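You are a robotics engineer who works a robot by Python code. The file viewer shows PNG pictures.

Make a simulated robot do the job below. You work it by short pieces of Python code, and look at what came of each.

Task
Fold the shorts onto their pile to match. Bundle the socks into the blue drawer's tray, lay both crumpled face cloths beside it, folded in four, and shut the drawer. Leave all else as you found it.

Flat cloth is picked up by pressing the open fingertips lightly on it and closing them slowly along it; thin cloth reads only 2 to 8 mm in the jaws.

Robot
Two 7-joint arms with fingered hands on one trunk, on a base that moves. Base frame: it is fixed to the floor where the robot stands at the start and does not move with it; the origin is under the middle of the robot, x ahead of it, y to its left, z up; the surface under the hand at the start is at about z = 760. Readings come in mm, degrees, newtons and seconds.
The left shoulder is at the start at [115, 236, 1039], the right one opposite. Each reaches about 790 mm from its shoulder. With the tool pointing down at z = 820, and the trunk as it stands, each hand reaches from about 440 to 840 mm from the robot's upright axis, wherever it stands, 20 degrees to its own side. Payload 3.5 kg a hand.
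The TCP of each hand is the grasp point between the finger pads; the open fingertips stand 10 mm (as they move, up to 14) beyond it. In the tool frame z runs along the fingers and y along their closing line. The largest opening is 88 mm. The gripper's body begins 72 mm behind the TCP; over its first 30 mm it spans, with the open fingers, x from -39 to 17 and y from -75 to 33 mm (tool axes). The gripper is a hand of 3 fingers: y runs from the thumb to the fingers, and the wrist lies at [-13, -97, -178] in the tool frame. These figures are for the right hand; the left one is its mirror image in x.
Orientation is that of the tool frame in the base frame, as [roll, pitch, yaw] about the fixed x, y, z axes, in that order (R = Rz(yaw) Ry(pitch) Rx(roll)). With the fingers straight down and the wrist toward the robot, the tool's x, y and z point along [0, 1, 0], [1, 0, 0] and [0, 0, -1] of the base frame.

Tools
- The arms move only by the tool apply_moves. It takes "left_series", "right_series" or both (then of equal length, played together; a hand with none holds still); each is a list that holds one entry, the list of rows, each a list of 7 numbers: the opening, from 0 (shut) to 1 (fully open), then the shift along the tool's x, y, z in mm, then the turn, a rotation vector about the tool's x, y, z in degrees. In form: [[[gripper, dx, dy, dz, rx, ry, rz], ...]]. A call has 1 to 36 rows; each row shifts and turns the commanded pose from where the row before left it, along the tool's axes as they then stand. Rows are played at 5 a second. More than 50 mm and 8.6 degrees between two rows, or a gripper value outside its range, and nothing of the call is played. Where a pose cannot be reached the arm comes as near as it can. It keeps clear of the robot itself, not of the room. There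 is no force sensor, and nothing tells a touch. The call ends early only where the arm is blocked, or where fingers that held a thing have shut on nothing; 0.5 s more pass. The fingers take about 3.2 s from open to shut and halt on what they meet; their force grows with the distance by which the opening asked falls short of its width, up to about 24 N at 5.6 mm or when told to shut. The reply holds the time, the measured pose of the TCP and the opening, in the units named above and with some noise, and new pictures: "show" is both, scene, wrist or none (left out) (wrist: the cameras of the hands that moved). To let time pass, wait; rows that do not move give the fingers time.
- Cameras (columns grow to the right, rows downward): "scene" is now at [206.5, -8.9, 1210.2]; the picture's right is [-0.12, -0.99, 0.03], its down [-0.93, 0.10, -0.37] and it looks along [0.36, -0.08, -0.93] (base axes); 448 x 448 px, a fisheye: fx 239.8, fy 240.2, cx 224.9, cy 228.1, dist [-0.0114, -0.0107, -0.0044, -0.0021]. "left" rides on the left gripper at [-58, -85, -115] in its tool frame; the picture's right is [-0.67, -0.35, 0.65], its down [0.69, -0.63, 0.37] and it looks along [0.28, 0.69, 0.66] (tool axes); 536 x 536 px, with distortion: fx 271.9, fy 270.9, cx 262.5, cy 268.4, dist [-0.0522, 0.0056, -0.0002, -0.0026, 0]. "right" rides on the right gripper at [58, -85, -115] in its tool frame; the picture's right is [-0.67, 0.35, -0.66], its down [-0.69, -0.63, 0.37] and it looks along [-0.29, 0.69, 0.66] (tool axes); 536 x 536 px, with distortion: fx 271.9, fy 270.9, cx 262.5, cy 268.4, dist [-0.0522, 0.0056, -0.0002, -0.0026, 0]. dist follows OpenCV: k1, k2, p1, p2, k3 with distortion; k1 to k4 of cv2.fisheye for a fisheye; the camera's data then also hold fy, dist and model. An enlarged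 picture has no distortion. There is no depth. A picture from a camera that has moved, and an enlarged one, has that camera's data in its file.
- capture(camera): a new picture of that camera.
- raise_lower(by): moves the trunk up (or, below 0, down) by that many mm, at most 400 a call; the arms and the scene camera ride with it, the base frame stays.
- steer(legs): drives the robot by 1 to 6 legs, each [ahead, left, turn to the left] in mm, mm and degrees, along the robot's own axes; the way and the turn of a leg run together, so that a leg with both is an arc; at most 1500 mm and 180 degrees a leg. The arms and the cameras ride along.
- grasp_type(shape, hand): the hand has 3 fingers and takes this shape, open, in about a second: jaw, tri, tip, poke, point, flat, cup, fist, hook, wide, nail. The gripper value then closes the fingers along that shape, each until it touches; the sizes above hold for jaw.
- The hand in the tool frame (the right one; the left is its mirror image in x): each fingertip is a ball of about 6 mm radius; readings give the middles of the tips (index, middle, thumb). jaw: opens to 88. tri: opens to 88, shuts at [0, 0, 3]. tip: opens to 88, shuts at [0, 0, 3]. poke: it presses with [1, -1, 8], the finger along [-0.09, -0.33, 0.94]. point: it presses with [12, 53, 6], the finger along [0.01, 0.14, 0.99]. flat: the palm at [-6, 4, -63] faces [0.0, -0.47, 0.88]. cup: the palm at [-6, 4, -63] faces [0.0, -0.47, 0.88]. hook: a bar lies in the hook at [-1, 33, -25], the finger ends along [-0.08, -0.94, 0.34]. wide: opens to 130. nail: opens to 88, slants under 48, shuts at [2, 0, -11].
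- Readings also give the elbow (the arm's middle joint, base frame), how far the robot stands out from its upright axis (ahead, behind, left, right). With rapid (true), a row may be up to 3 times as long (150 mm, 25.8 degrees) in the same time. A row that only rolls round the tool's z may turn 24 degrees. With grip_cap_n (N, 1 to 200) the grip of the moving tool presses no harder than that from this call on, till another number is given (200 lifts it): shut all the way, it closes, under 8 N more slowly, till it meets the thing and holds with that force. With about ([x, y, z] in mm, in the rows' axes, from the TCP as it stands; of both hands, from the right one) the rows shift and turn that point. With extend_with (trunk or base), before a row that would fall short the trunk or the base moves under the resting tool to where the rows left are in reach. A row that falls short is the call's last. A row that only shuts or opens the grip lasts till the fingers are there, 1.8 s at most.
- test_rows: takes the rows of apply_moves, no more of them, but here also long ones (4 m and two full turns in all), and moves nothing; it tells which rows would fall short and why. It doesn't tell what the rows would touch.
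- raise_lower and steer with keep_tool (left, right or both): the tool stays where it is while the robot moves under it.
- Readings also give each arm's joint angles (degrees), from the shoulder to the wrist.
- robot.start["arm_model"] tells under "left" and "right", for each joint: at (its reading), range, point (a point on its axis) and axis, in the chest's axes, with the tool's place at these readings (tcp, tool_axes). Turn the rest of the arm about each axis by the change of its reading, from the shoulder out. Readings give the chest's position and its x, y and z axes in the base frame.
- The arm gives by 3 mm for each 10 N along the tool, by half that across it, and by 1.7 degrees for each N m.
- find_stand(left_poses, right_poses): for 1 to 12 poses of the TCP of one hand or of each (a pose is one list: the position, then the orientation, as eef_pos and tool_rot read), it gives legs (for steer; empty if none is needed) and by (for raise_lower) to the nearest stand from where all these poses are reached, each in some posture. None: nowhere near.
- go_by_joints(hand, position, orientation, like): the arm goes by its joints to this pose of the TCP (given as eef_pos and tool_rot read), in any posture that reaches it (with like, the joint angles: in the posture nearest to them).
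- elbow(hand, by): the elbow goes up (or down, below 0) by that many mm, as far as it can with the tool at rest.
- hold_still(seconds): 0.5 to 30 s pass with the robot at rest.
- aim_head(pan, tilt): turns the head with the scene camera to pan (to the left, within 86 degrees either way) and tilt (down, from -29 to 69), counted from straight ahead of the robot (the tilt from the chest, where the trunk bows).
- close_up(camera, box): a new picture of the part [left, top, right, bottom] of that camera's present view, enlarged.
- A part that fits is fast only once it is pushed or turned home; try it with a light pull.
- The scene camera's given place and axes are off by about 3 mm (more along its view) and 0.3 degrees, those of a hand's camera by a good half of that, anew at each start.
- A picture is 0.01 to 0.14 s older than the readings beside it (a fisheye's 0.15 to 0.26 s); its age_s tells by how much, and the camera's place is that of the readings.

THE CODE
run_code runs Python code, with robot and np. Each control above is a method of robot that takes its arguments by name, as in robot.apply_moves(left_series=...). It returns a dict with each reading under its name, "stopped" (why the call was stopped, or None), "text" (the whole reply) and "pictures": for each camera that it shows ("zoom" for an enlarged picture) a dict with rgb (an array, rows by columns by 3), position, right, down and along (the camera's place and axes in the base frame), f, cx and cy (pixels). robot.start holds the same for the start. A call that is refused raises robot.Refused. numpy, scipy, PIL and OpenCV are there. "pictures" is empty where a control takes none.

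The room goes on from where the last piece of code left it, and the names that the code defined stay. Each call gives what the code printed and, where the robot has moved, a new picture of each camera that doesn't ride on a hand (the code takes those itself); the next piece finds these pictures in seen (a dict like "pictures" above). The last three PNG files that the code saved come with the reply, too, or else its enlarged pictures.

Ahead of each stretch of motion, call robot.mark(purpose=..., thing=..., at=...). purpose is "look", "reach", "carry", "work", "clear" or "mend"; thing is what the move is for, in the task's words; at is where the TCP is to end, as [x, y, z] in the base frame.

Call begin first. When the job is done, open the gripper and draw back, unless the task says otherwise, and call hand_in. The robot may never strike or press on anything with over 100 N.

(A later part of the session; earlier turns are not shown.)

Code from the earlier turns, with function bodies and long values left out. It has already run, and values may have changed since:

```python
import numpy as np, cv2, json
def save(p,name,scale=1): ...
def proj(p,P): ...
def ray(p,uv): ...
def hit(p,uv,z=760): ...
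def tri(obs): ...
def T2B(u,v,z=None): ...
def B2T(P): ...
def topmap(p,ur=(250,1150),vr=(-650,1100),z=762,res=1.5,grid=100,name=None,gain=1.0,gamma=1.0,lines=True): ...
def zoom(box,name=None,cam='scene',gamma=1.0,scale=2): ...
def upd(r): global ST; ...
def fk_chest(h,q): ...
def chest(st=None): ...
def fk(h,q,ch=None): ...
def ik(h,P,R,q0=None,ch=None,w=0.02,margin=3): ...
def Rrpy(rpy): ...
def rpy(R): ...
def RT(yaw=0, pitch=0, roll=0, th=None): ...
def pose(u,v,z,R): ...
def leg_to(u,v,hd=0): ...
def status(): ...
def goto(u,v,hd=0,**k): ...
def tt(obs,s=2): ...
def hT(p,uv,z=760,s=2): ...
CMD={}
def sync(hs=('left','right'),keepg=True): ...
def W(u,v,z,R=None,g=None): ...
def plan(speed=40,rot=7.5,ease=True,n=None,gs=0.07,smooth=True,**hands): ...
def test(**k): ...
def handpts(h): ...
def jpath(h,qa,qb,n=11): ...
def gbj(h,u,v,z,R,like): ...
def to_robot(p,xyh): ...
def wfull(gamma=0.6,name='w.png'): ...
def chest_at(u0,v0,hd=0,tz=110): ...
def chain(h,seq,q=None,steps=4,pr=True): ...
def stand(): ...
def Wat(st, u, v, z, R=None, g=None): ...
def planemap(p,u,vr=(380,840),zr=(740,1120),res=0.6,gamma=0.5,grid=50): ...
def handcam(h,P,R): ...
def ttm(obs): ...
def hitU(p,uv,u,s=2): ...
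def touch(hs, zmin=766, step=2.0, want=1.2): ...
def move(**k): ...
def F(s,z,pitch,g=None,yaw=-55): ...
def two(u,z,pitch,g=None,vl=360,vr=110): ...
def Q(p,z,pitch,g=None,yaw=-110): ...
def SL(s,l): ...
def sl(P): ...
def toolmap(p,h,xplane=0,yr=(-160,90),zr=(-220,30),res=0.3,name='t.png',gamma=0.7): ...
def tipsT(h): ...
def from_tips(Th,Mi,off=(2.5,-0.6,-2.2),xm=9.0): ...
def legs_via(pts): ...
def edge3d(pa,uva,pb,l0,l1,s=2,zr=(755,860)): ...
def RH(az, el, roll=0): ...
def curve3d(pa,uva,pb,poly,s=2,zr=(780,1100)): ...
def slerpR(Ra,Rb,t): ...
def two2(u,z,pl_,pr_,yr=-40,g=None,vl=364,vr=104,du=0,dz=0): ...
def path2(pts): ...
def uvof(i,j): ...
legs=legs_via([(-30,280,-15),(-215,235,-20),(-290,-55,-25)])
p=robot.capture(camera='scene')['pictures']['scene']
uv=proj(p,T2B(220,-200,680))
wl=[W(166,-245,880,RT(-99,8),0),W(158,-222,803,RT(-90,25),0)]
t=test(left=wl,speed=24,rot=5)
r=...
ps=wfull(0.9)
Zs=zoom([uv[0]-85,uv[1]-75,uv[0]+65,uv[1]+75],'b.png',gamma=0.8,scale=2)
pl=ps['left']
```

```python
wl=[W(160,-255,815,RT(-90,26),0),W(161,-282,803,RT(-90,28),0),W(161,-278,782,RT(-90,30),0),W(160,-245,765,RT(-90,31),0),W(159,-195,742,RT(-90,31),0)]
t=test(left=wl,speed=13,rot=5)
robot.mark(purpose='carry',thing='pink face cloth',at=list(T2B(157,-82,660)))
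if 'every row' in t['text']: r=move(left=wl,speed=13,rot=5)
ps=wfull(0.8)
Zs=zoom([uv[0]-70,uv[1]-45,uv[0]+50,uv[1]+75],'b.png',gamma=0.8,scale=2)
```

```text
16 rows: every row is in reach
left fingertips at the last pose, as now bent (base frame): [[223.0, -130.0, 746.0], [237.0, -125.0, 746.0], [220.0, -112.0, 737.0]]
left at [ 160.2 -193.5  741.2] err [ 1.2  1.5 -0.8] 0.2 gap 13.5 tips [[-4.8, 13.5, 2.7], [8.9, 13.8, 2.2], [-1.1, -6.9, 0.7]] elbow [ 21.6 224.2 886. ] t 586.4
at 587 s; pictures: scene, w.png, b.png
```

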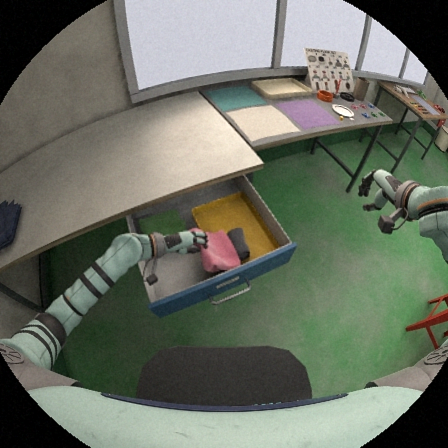

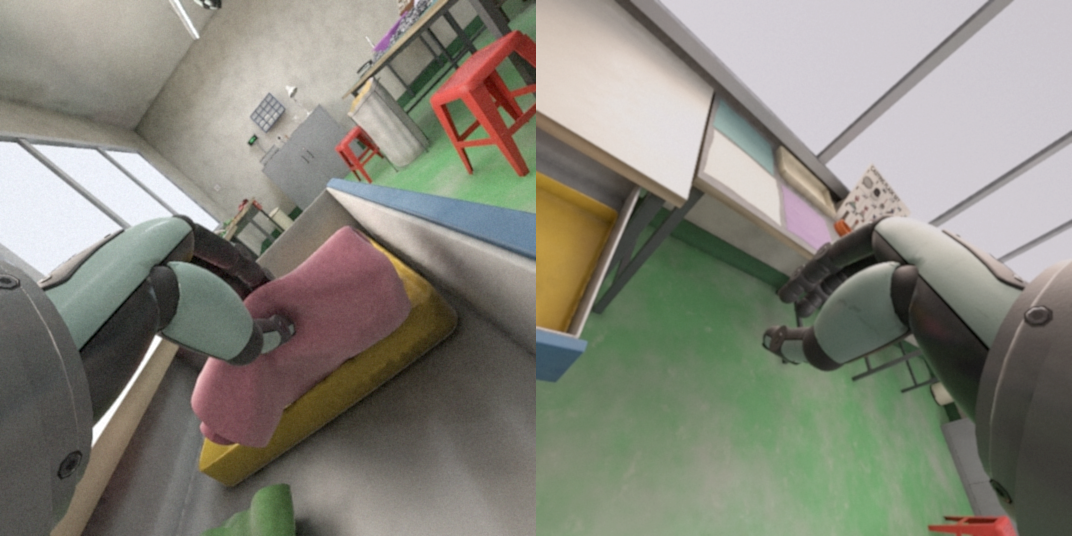

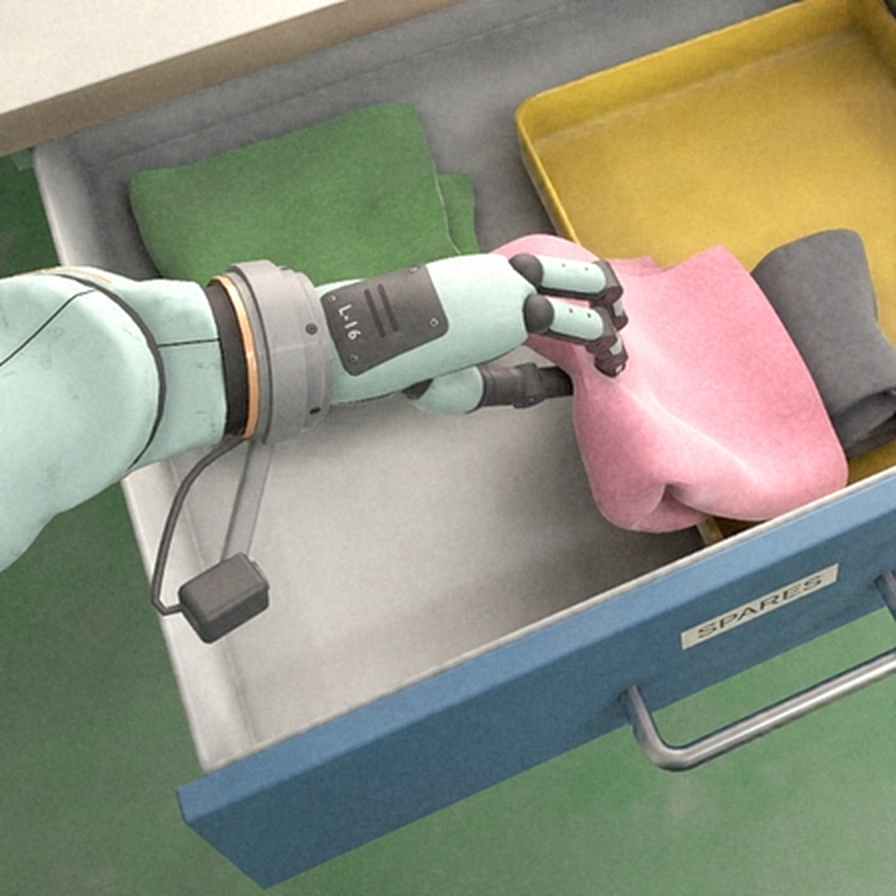

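```python
wl=[W(158,-160,714,RT(-90,26),0),W(158,-130,695,RT(-90,18),0),W(158,-105,678,RT(-90,6),0),W(158,-80,661,RT(-90,-8),0)]
t=test(left=wl,speed=12,rot=5)
if 'every row' in t['text']: r=move(left=wl,speed=12,rot=5,extra=1)
print(tipsT('left'))
ps=wfull(0.8)
Zs=zoom([uv[0]-70,uv[1]-45,uv[0]+50,uv[1]+75],'b.png',gamma=0.8,scale=2)
Zl=zoom([170,120,536,486],'a.png',cam='left',gamma=0.7,scale=1.6)
```

```text
15 rows: every row is in reach
left fingertips at the last pose, as now bent (base frame): [[178.0, -24.0, 656.0], [191.0, -20.0, 656.0], [174.0, -5.0, 660.0]]
left at [159.2 -78.6 660.5] err [ 1.2  1.4 -0.5] 0.2 gap 12.5 tips [[-4.6, 11.0, 2.6], [9.2, 11.9, 2.3], [-1.3, -7.6, 2.0]] elbow [ 57.6 248.1 924. ] t 590.5
[[154.6 -89.2 656.4]
 [168.4 -90.1 656.5]
 [157.9 -70.8 659.6]]
at 591 s; pictures: scene, w.png, b.png, a.png
```

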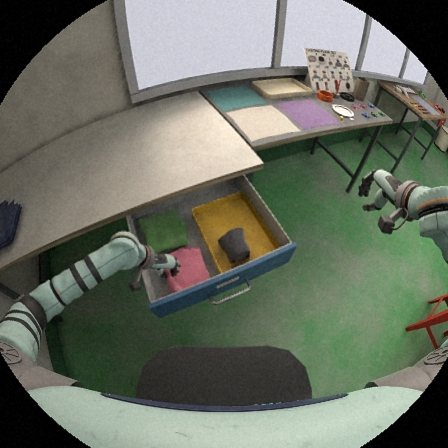

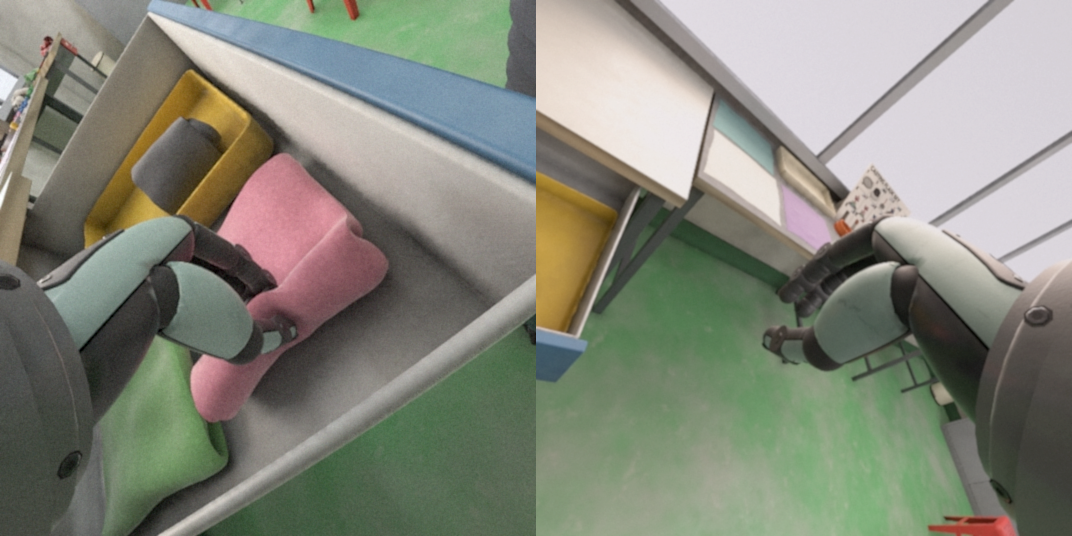

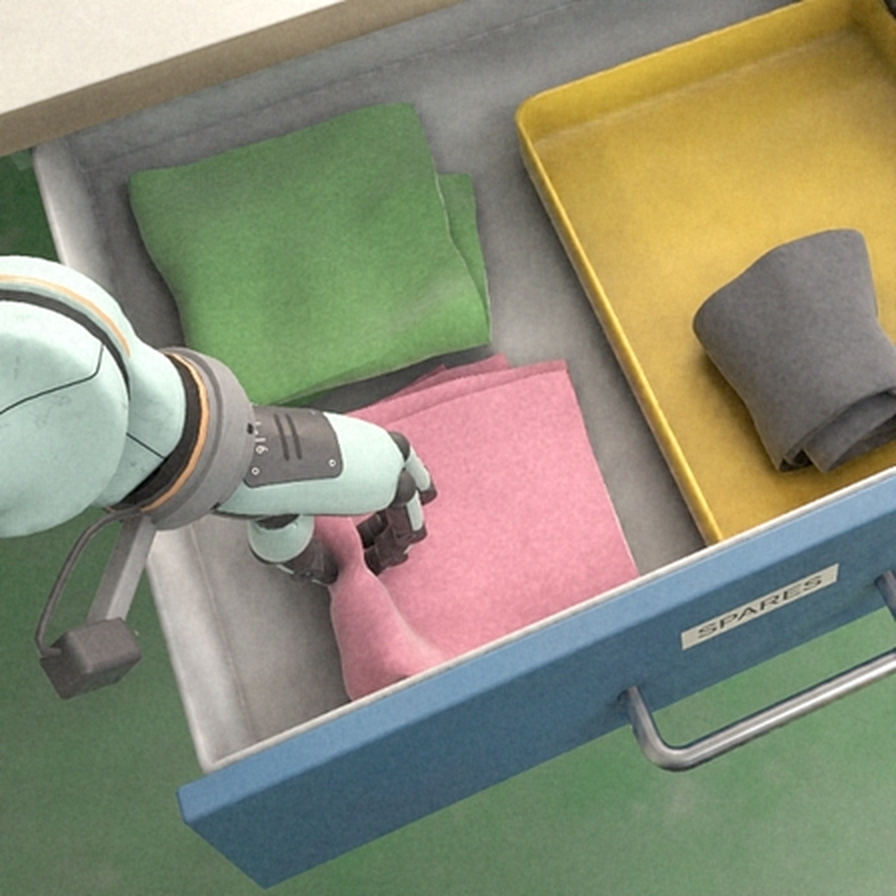

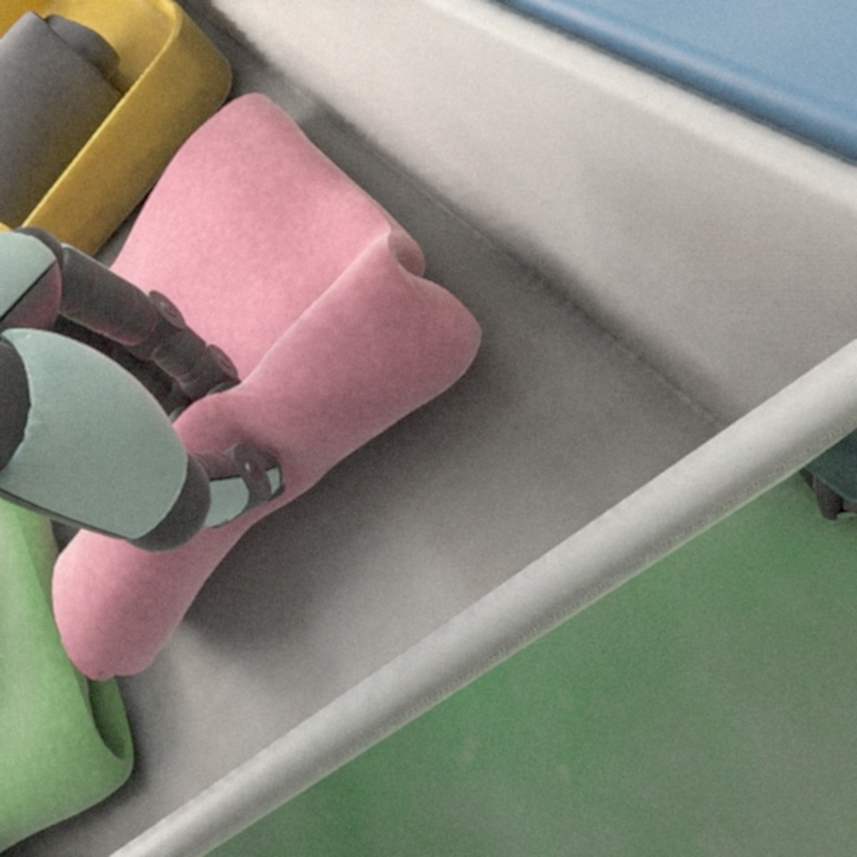

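```python
uu=proj(p,T2B(225,-150,632)); print(uu)
Zs=zoom([uu[0]-37,uu[1]-32,uu[0]+37,uu[1]+42],'b.png',gamma=1.0,scale=2)
im=topmap(Zs,(130,300),(-240,-40),z=631,res=0.22,grid=25,name='c.png',gamma=1.1)
```

```text
[184.7 252.8]
at 591 s; pictures: b.png, c.png
```

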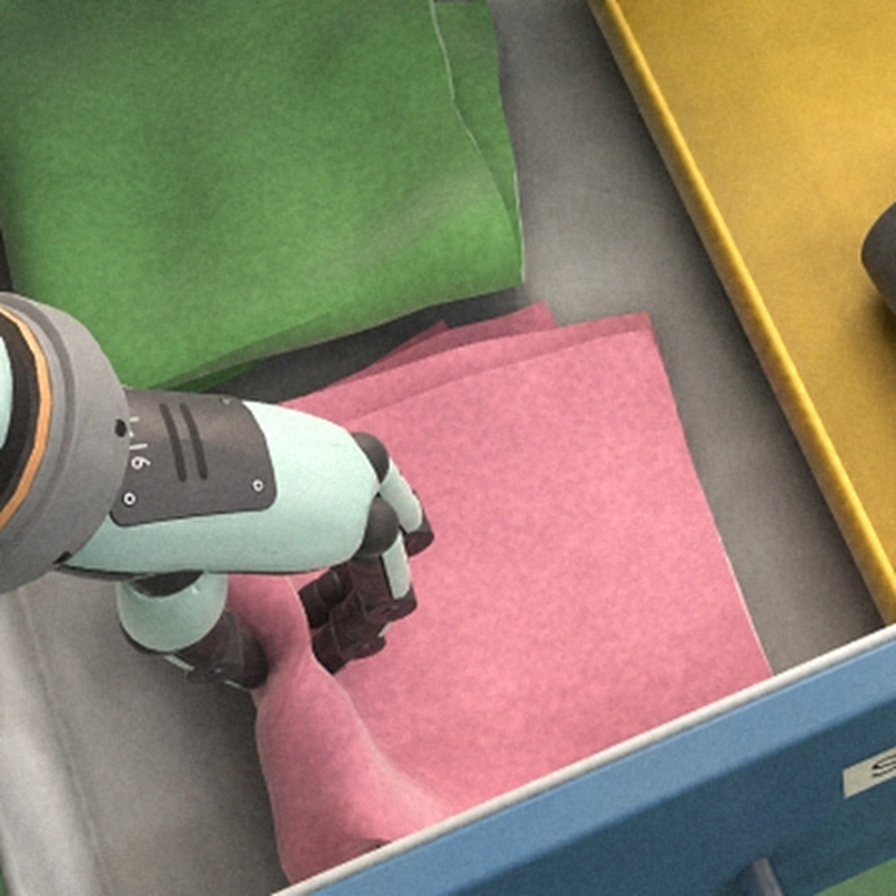

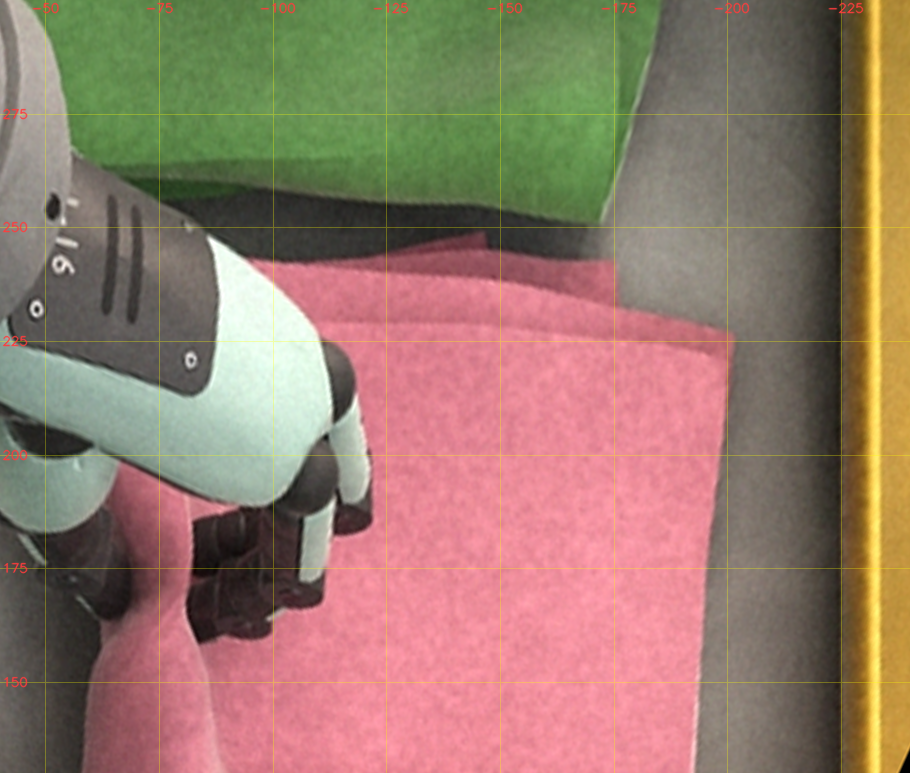

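```python
wl=[W(159,-112,695,RT(-90,8),0),W(160,-155,730,RT(-90,20),0),W(161,-198,748,RT(-90,25),0)]
t=test(left=wl,speed=14,rot=5)
robot.mark(purpose='mend',thing='pink face cloth',at=list(T2B(161,-198,748)))
if 'every row' in t['text']: r=move(left=wl,speed=14,rot=5)
ps=wfull(0.8)
Zs=zoom([uv[0]-55,uv[1]-25,uv[0]+35,uv[1]+65],'b.png',gamma=0.9,scale=2)
Zl=zoom([170,190,516,536],'a.png',cam='left',gamma=0.65,scale=1.6)
```

```text
13 rows: every row is in reach
left fingertips at the last pose, as now bent (base frame): [[225.0, -130.0, 751.0], [239.0, -126.0, 751.0], [222.0, -113.0, 742.0]]
left at [ 162.6 -197.   747.7] err [ 1.6  1.  -0.3] 0.1 gap 11.6 tips [[-4.9, 11.3, 2.9], [9.1, 13.9, 3.2], [-0.4, -5.3, 1.5]] elbow [ 41.9 221.  899. ] t 593.8
at 594 s; pictures: scene, w.png, b.png, a.png
```

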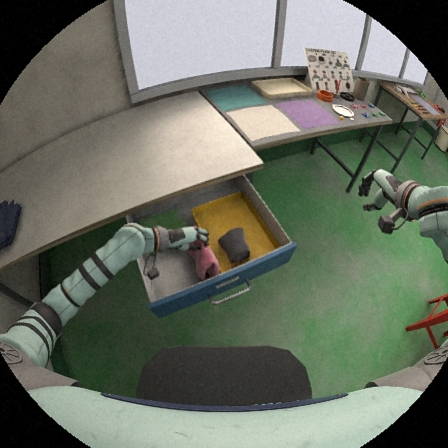

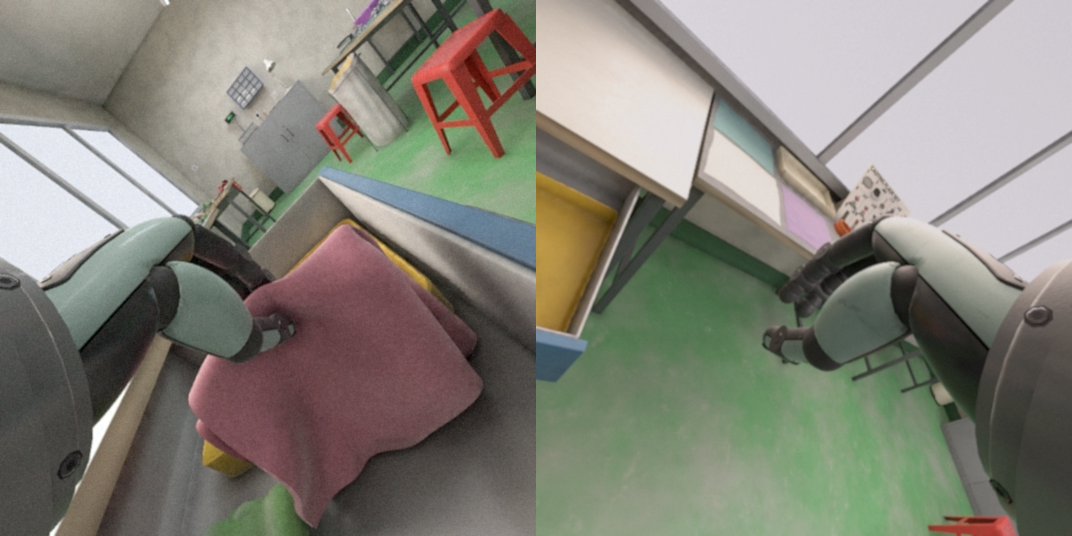

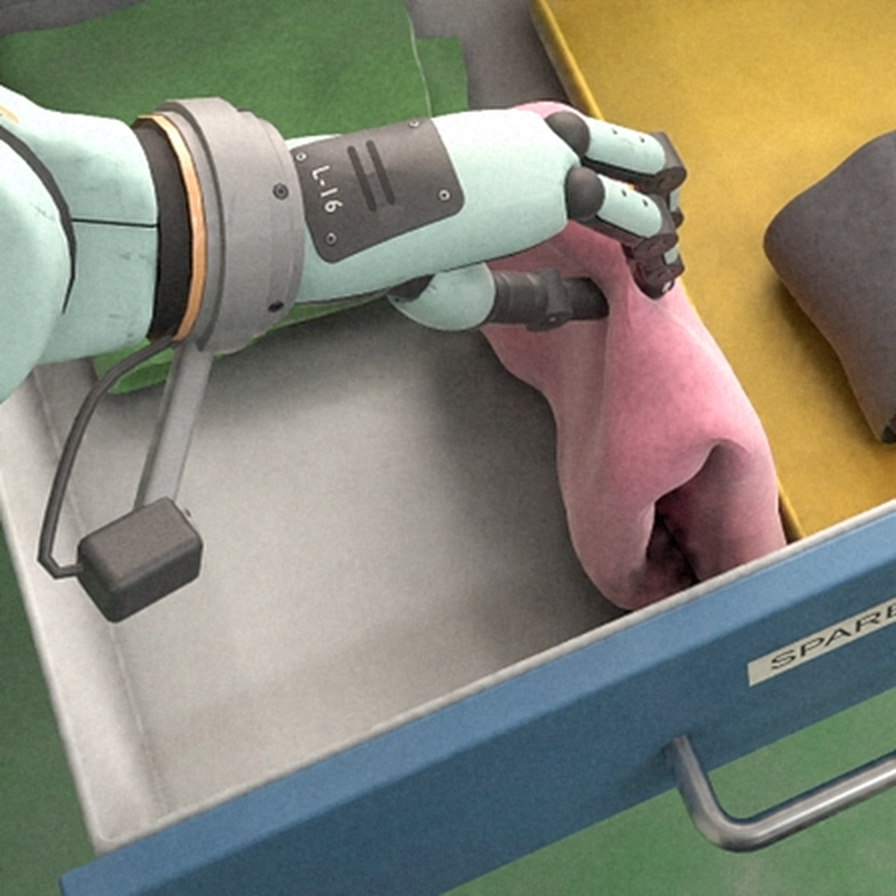

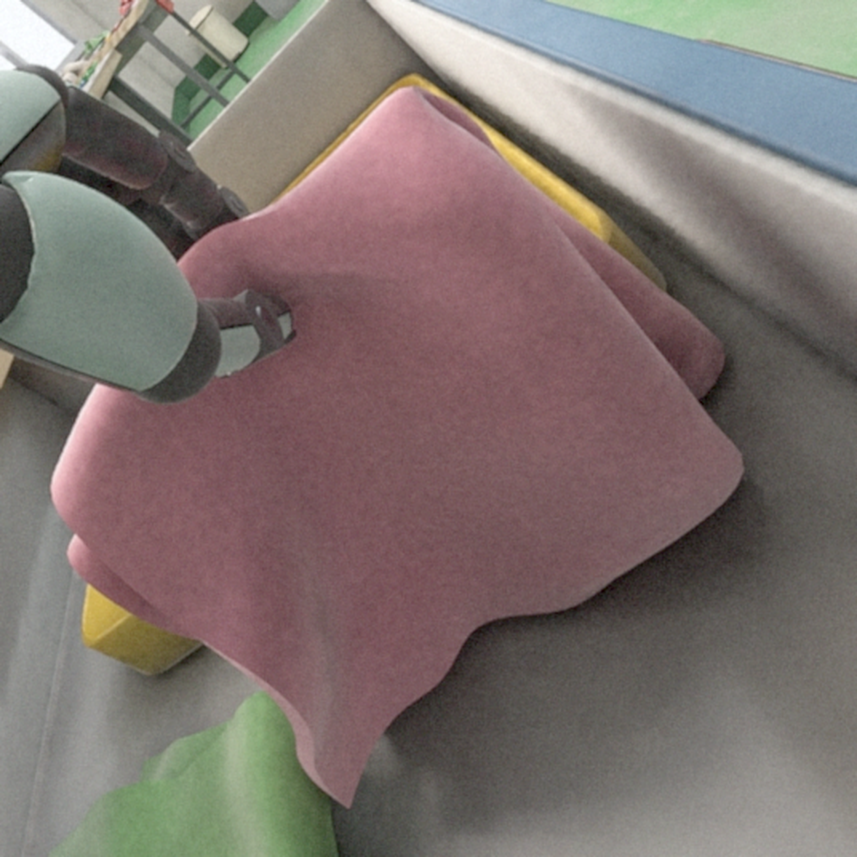

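```python
for q in [(743,470),(690,530),(600,590),(565,608),(475,628),(435,688),(385,735),(350,805),(722,360),(700,400)]:
    P=[hT(Zl,q,z,1.6) for z in (624,635)]
    print(q,P,[round(float(np.linalg.norm(x-np.array([161,-192,742])))) for x in P])
print(tipsT('left'))
for q in [(500,365),(548,395),(565,500),(590,575),(630,608)]: print(q,hT(Zs,q,626,2))
```

```text
(743, 470) [array([ 110.5, -180.3,  624. ]), array([ 110.2, -174.1,  635. ])] [129, 120]
(690, 530) [array([ 130.7, -174.8,  624. ]), array([ 129.2, -168.9,  635. ])] [123, 114]
(600, 590) [array([ 159.5, -173.4,  624. ]), array([ 156.5, -167.6,  635. ])] [119, 110]
(565, 608) [array([ 170.7, -174. ,  624. ]), array([ 167. , -168.1,  635. ])] [120, 110]
(475, 628) [array([ 198.8, -181.3,  624. ]), array([ 193.5, -175.1,  635. ])] [124, 113]
(435, 688) [array([ 218.3, -173.2,  624. ]), array([ 211.9, -167.4,  635. ])] [133, 121]
(385, 735) [array([ 239.9, -169.3,  624. ]), array([ 232.4, -163.7,  635. ])] [144, 132]
(350, 805) [array([ 257.9, -158.6,  624. ]), array([ 249.3, -153.6,  635. ])] [156, 144]
(722, 360) [array([  93.1, -207.5,  624. ]), array([  93.8, -199.7,  635. ])] [137, 127]
(700, 400) [array([ 105.5, -201.3,  624. ]), array([ 105.5, -193.9,  635. ])] [131, 121]
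[[ 157.7 -208.5  749.8]
 [ 171.7 -210.9  750.6]
 [ 162.2 -192.8  744.1]]
(500, 365) [ 214.5 -162.5  626. ]
(548, 395) [ 196.4 -173.8  626. ]
(565, 500) [ 156.9 -164.9  626. ]
(590, 575) [ 128.3 -162.8  626. ]
(630, 608) [ 112.  -170.6  626. ]
at 594 s; pictures: none, as the robot has not moved
```

```python
wl=[W(159,-203,763,RT(-90,24),0),W(157,-228,764,RT(-90,22),0),W(157,-228,748,RT(-90,22),0)]
t=test(left=wl,speed=9,rot=5)
robot.mark(purpose='mend',thing='pink face cloth',at=list(T2B(157,-228,748)))
if 'every row' in t['text']: r=move(left=wl,speed=9,rot=5)
Zs=zoom([uv[0]-55,uv[1]-25,uv[0]+35,uv[1]+65],'b.png',gamma=0.9,scale=2)
Zl=zoom([170,190,516,536],'a.png',cam='left',gamma=0.65,scale=1.6)
im=topmap(Zl,(60,300),(-260,-100),z=625,res=0.3,grid=25,name='c.png',gamma=0.65)
```

```text
9 rows: every row is in reach
left fingertips at the last pose, as now bent (base frame): [[234.0, -161.0, 749.0], [247.0, -156.0, 750.0], [232.0, -143.0, 745.0]]
left at [ 157.8 -226.9  747.5] err [ 0.8  1.1 -0.5] 0.2 gap 11.6 tips [[-4.9, 11.3, 2.9], [9.1, 13.9, 3.2], [-0.4, -5.3, 1.5]] elbow [ 53.1 193.5 898. ] t 596.0
at 596 s; pictures: scene, b.png, a.png, c.png
```

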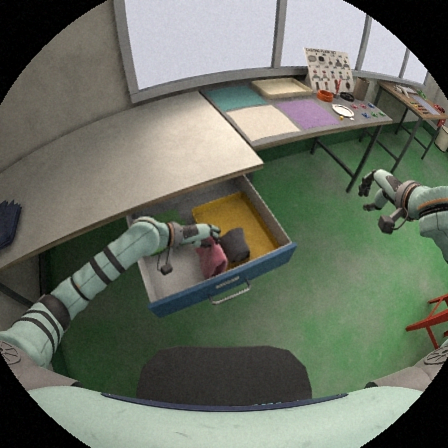

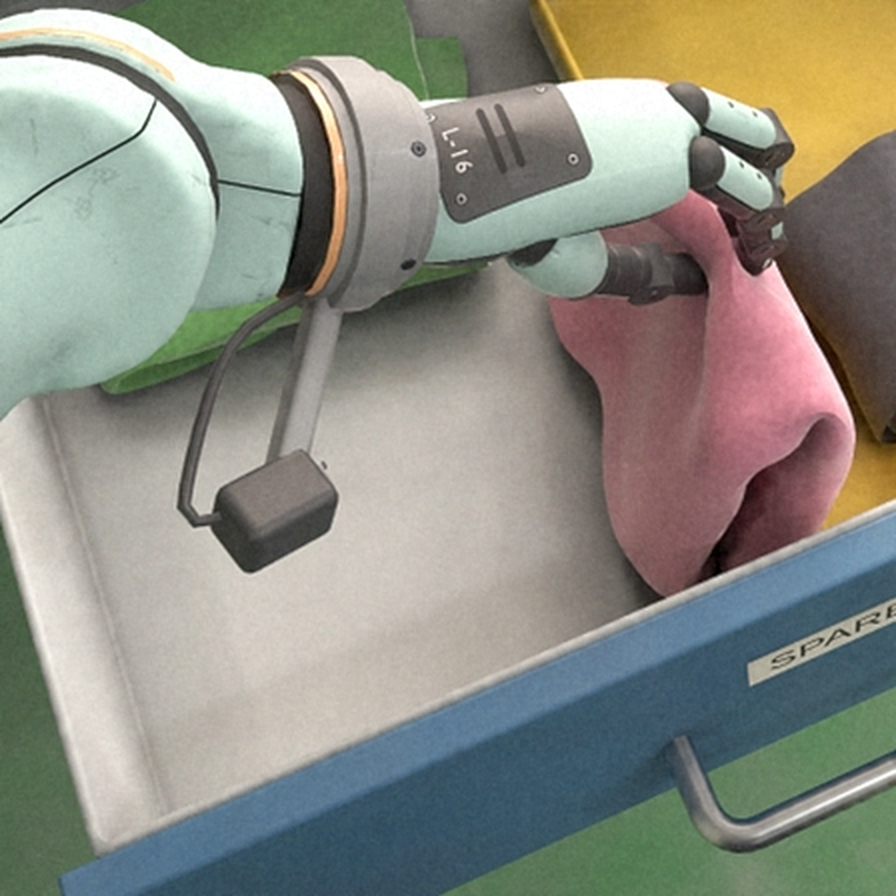

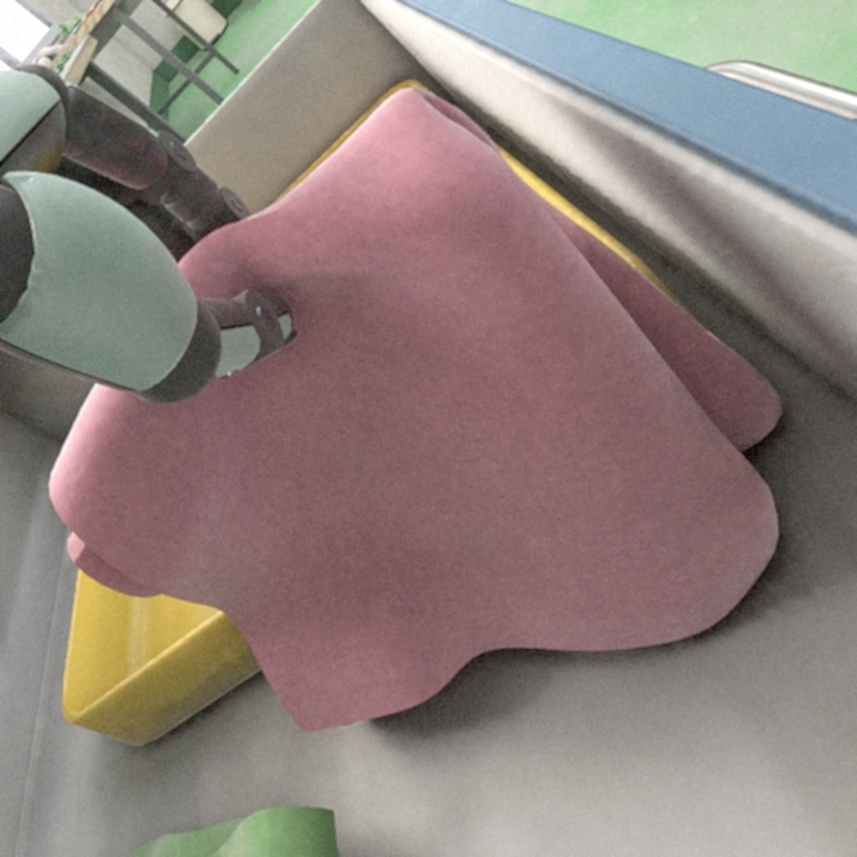

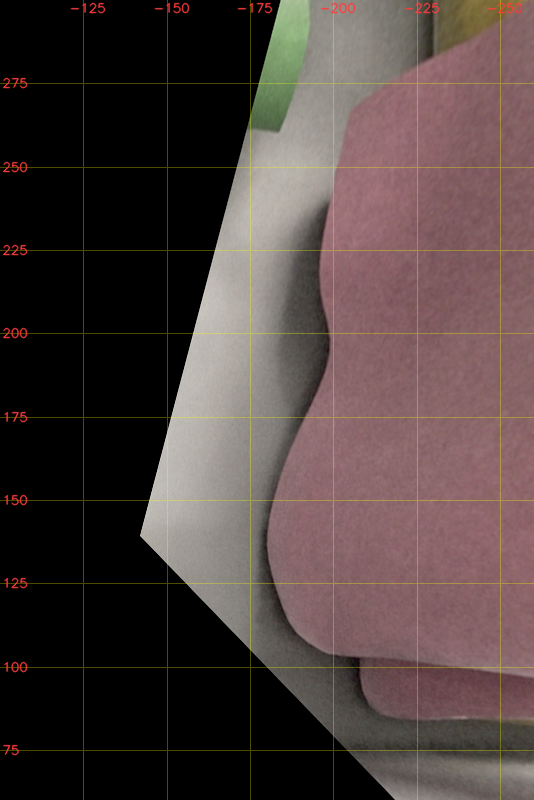

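```python
wl=[W(157,-195,745,RT(-90,24),0),W(157,-165,733,RT(-90,24),0),W(157,-140,710,RT(-90,20),0)]
t=test(left=wl,speed=11,rot=5)
robot.mark(purpose='carry',thing='pink face cloth',at=list(T2B(157,-105,662)))
if 'every row' in t['text']: r=move(left=wl,speed=11,rot=5)
Zs=zoom([uv[0]-55,uv[1]-25,uv[0]+35,uv[1]+65],'b.png',gamma=0.9,scale=2)
Zl=zoom([170,190,516,536],'a.png',cam='left',gamma=0.65,scale=1.6)
im=topmap(Zs,(130,300),(-240,-40),z=631,res=0.22,grid=25,name='c.png',gamma=1.1)
```

```text
12 rows: every row is in reach
left fingertips at the last pose, as now bent (base frame): [[200.0, -80.0, 711.0], [213.0, -75.0, 711.0], [198.0, -61.0, 707.0]]
left at [ 157.8 -138.4  710.1] err [0.8 1.6 0.1] 0.2 gap 11.6 tips [[-4.9, 11.3, 2.9], [9.1, 13.9, 3.2], [-0.4, -5.3, 1.5]] elbow [ 29.6 258.8 907. ] t 599.1
at 599 s; pictures: scene, b.png, a.png, c.png
```

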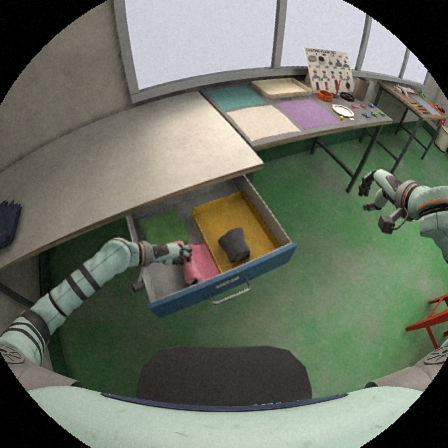

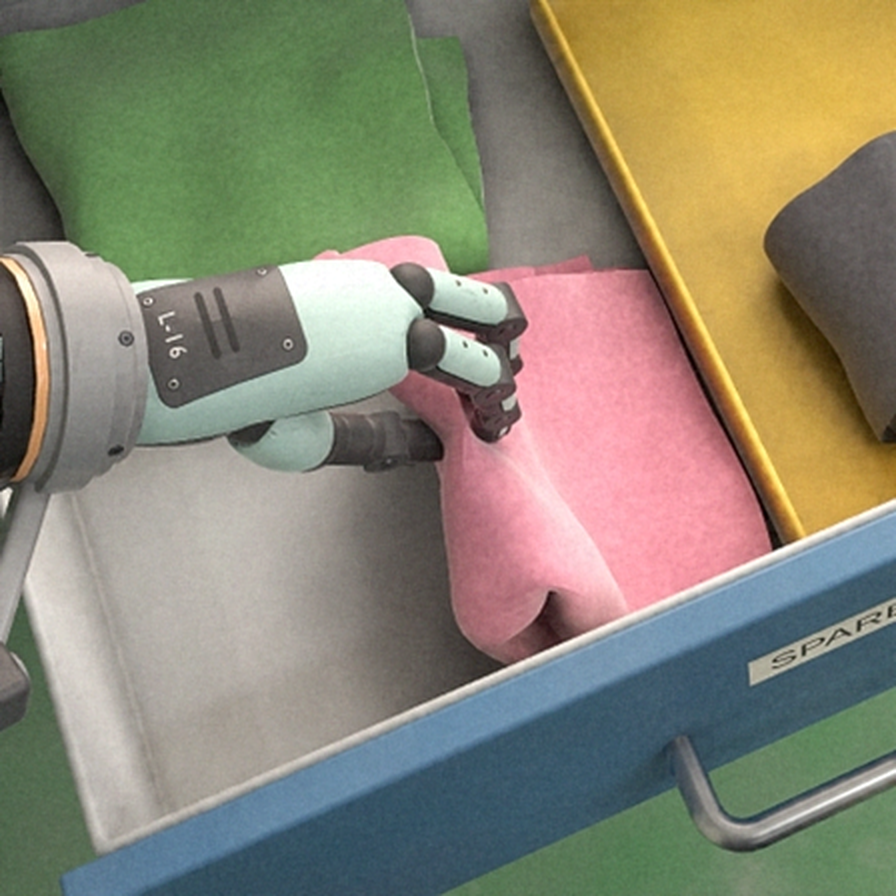

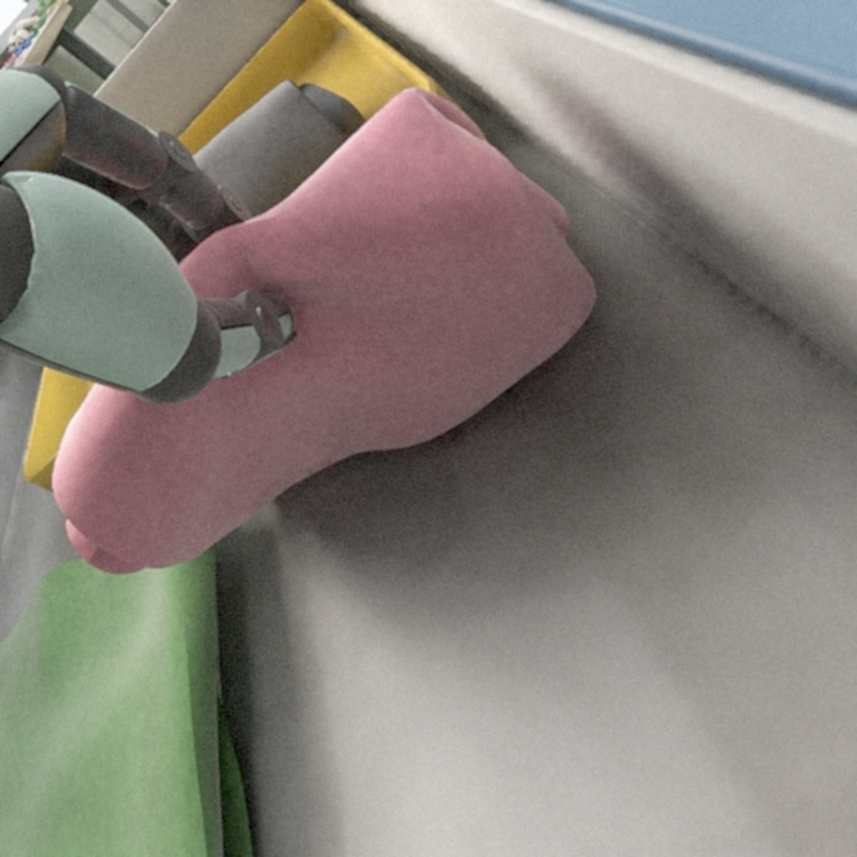

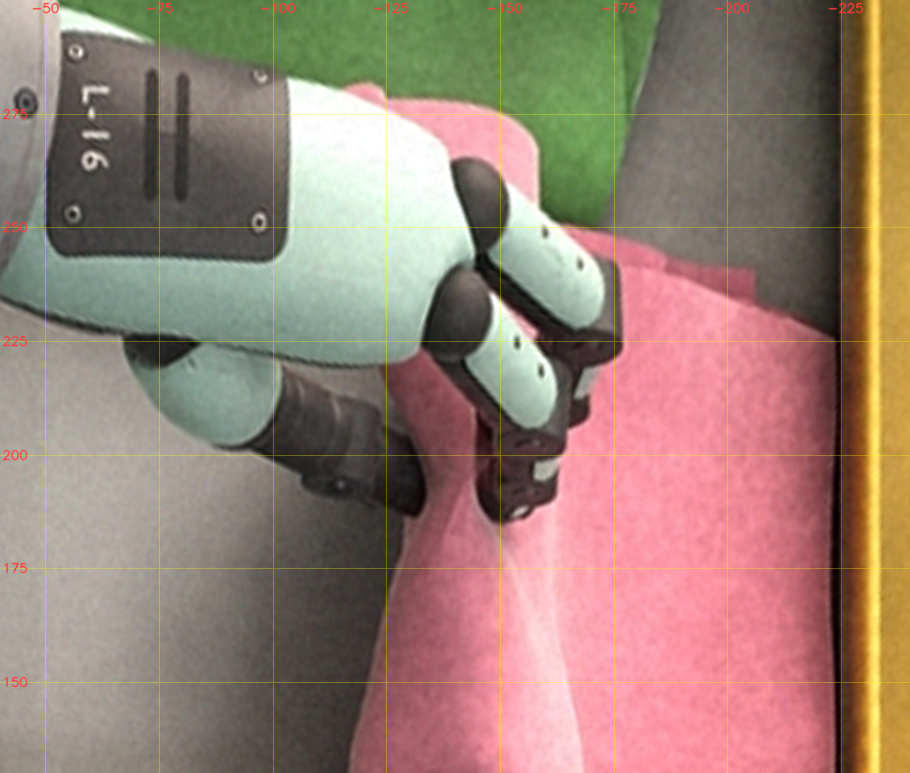

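```python
uu=proj(p,T2B(235,-195,630))
Zc=zoom([uu[0]-15,uu[1]-15,uu[0]+15,uu[1]+15],'b.png',gamma=1.1,scale=2)
```

```text
at 599 s; pictures: b.png
```

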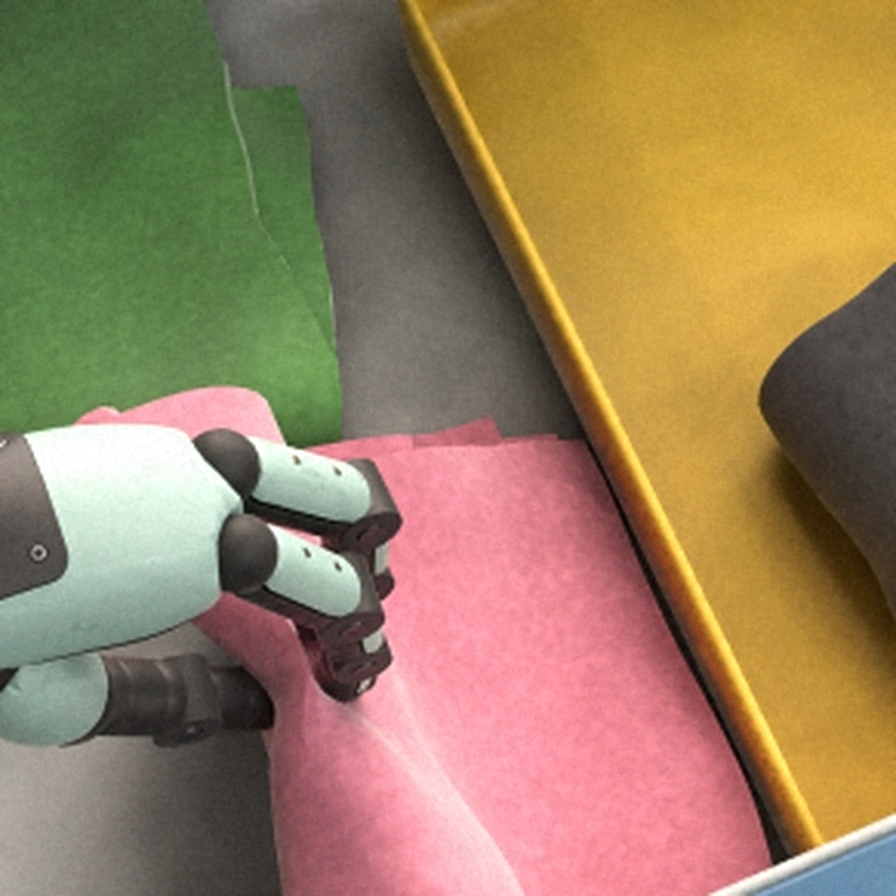

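```python
wl=[W(157,-129,688,RT(-90,20),0),W(157,-124,677,RT(-90,18),0)]
r=move(left=wl,speed=9,rot=5)
if not r['stopped']:
    robot.mark(purpose='clear',thing='pink face cloth',at=list(T2B(157,-85,775)))
    wl=[W(157,-120,680,RT(-90,16),0.33),W(157,-100,695,RT(-90,7),0.5),W(157,-82,718,RT(-90,-1),0.55),W(157,-88,775,RT(-90,0),0.55)]
    r=move(left=wl,speed=14,rot=5,gs=0.07,extra=1)
ps=wfull(0.8)
Zs=zoom([uv[0]-55,uv[1]-25,uv[0]+35,uv[1]+65],'b.png',gamma=0.9,scale=2)
im=topmap(ps['left'],(60,300),(-250,0),z=632,res=0.3,grid=25,name='c.png',gamma=0.75)
```

```text
left at [ 158.3 -122.3  676.5] err [ 1.3  1.7 -0.5] 0.2 gap 11.6 tips [[-4.9, 11.3, 2.9], [9.4, 12.8, 1.9], [0.1, -6.9, 0.7]] elbow [ 20.7 258.2 901. ] t 601.1
left at [158.5 -86.4 774.6] err [ 1.5  1.6 -0.4] 0.3 gap 47.9 tips [[-4.8, 30.0, 3.6], [9.2, 29.5, 3.7], [0.2, -30.6, 3.0]] elbow [ 79.  283.5 971. ] t 604.7
at 605 s; pictures: scene, w.png, b.png, c.png
```

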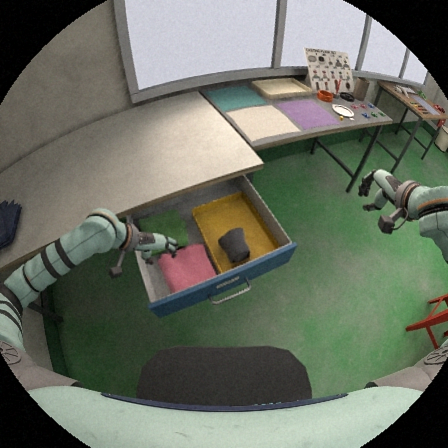

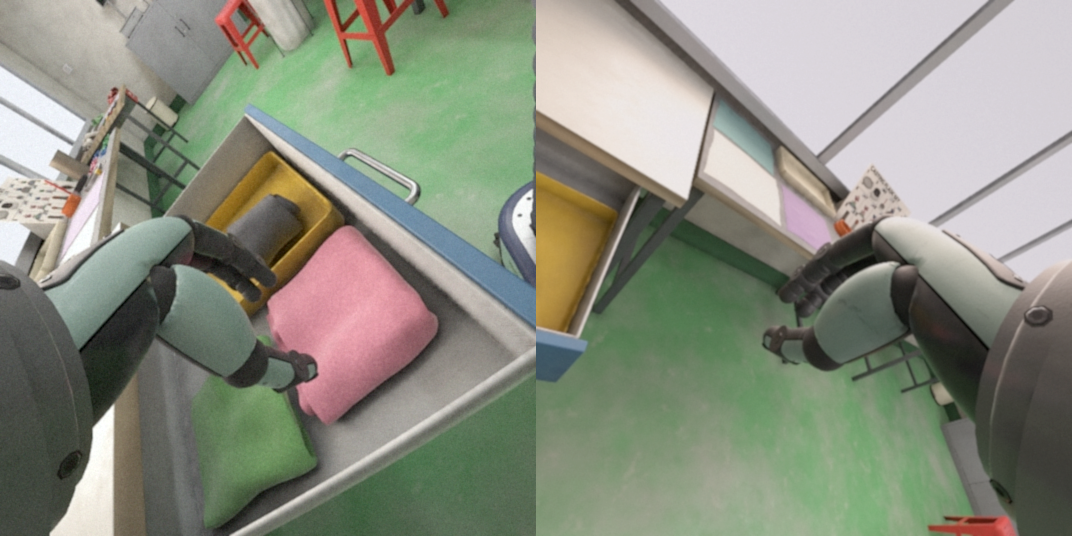

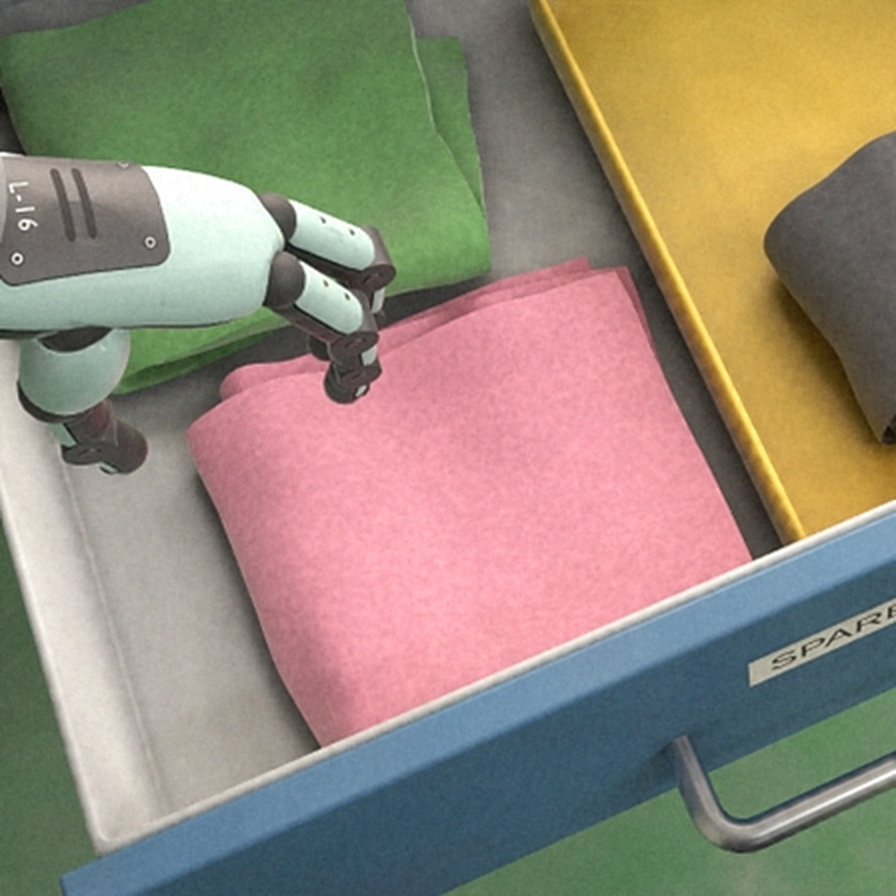

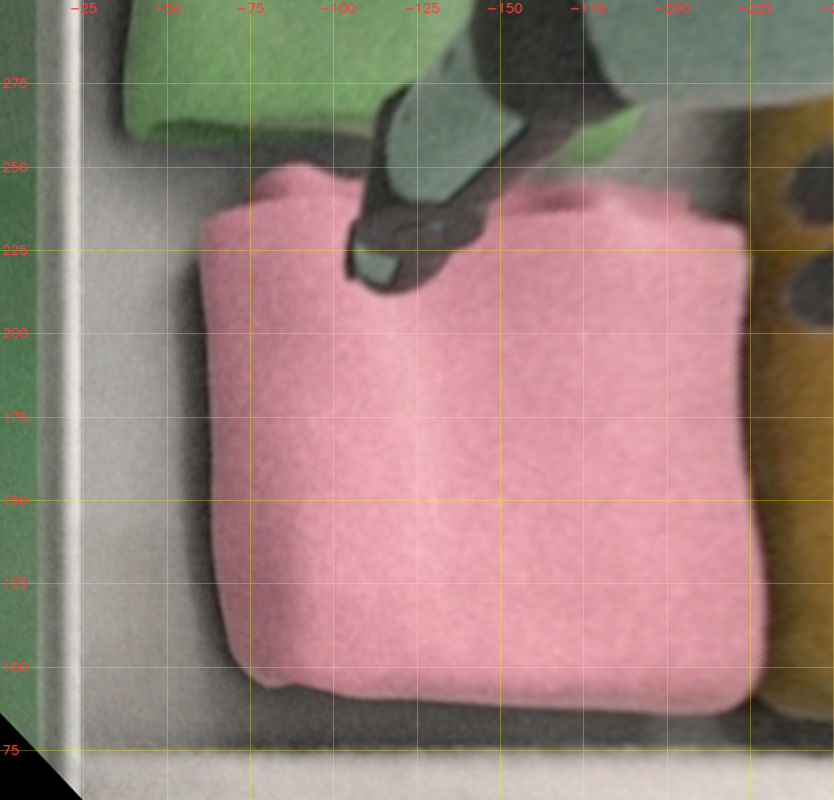

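```python
uu=proj(p,T2B(335,-120,635)); print(uu)
Zg=zoom([uu[0]-37,uu[1]-37,uu[0]+37,uu[1]+37],'b.png',gamma=0.7,scale=2)
Zl=zoom([160,340,356,536],'a.png',cam='left',gamma=0.6,scale=1.6)
im=topmap(Zg,(225,450),(-235,-10),z=632,res=0.25,grid=25,name='c.png',gamma=0.7)
```

```text
[166.2 229.9]
at 605 s; pictures: b.png, a.png, c.png
```

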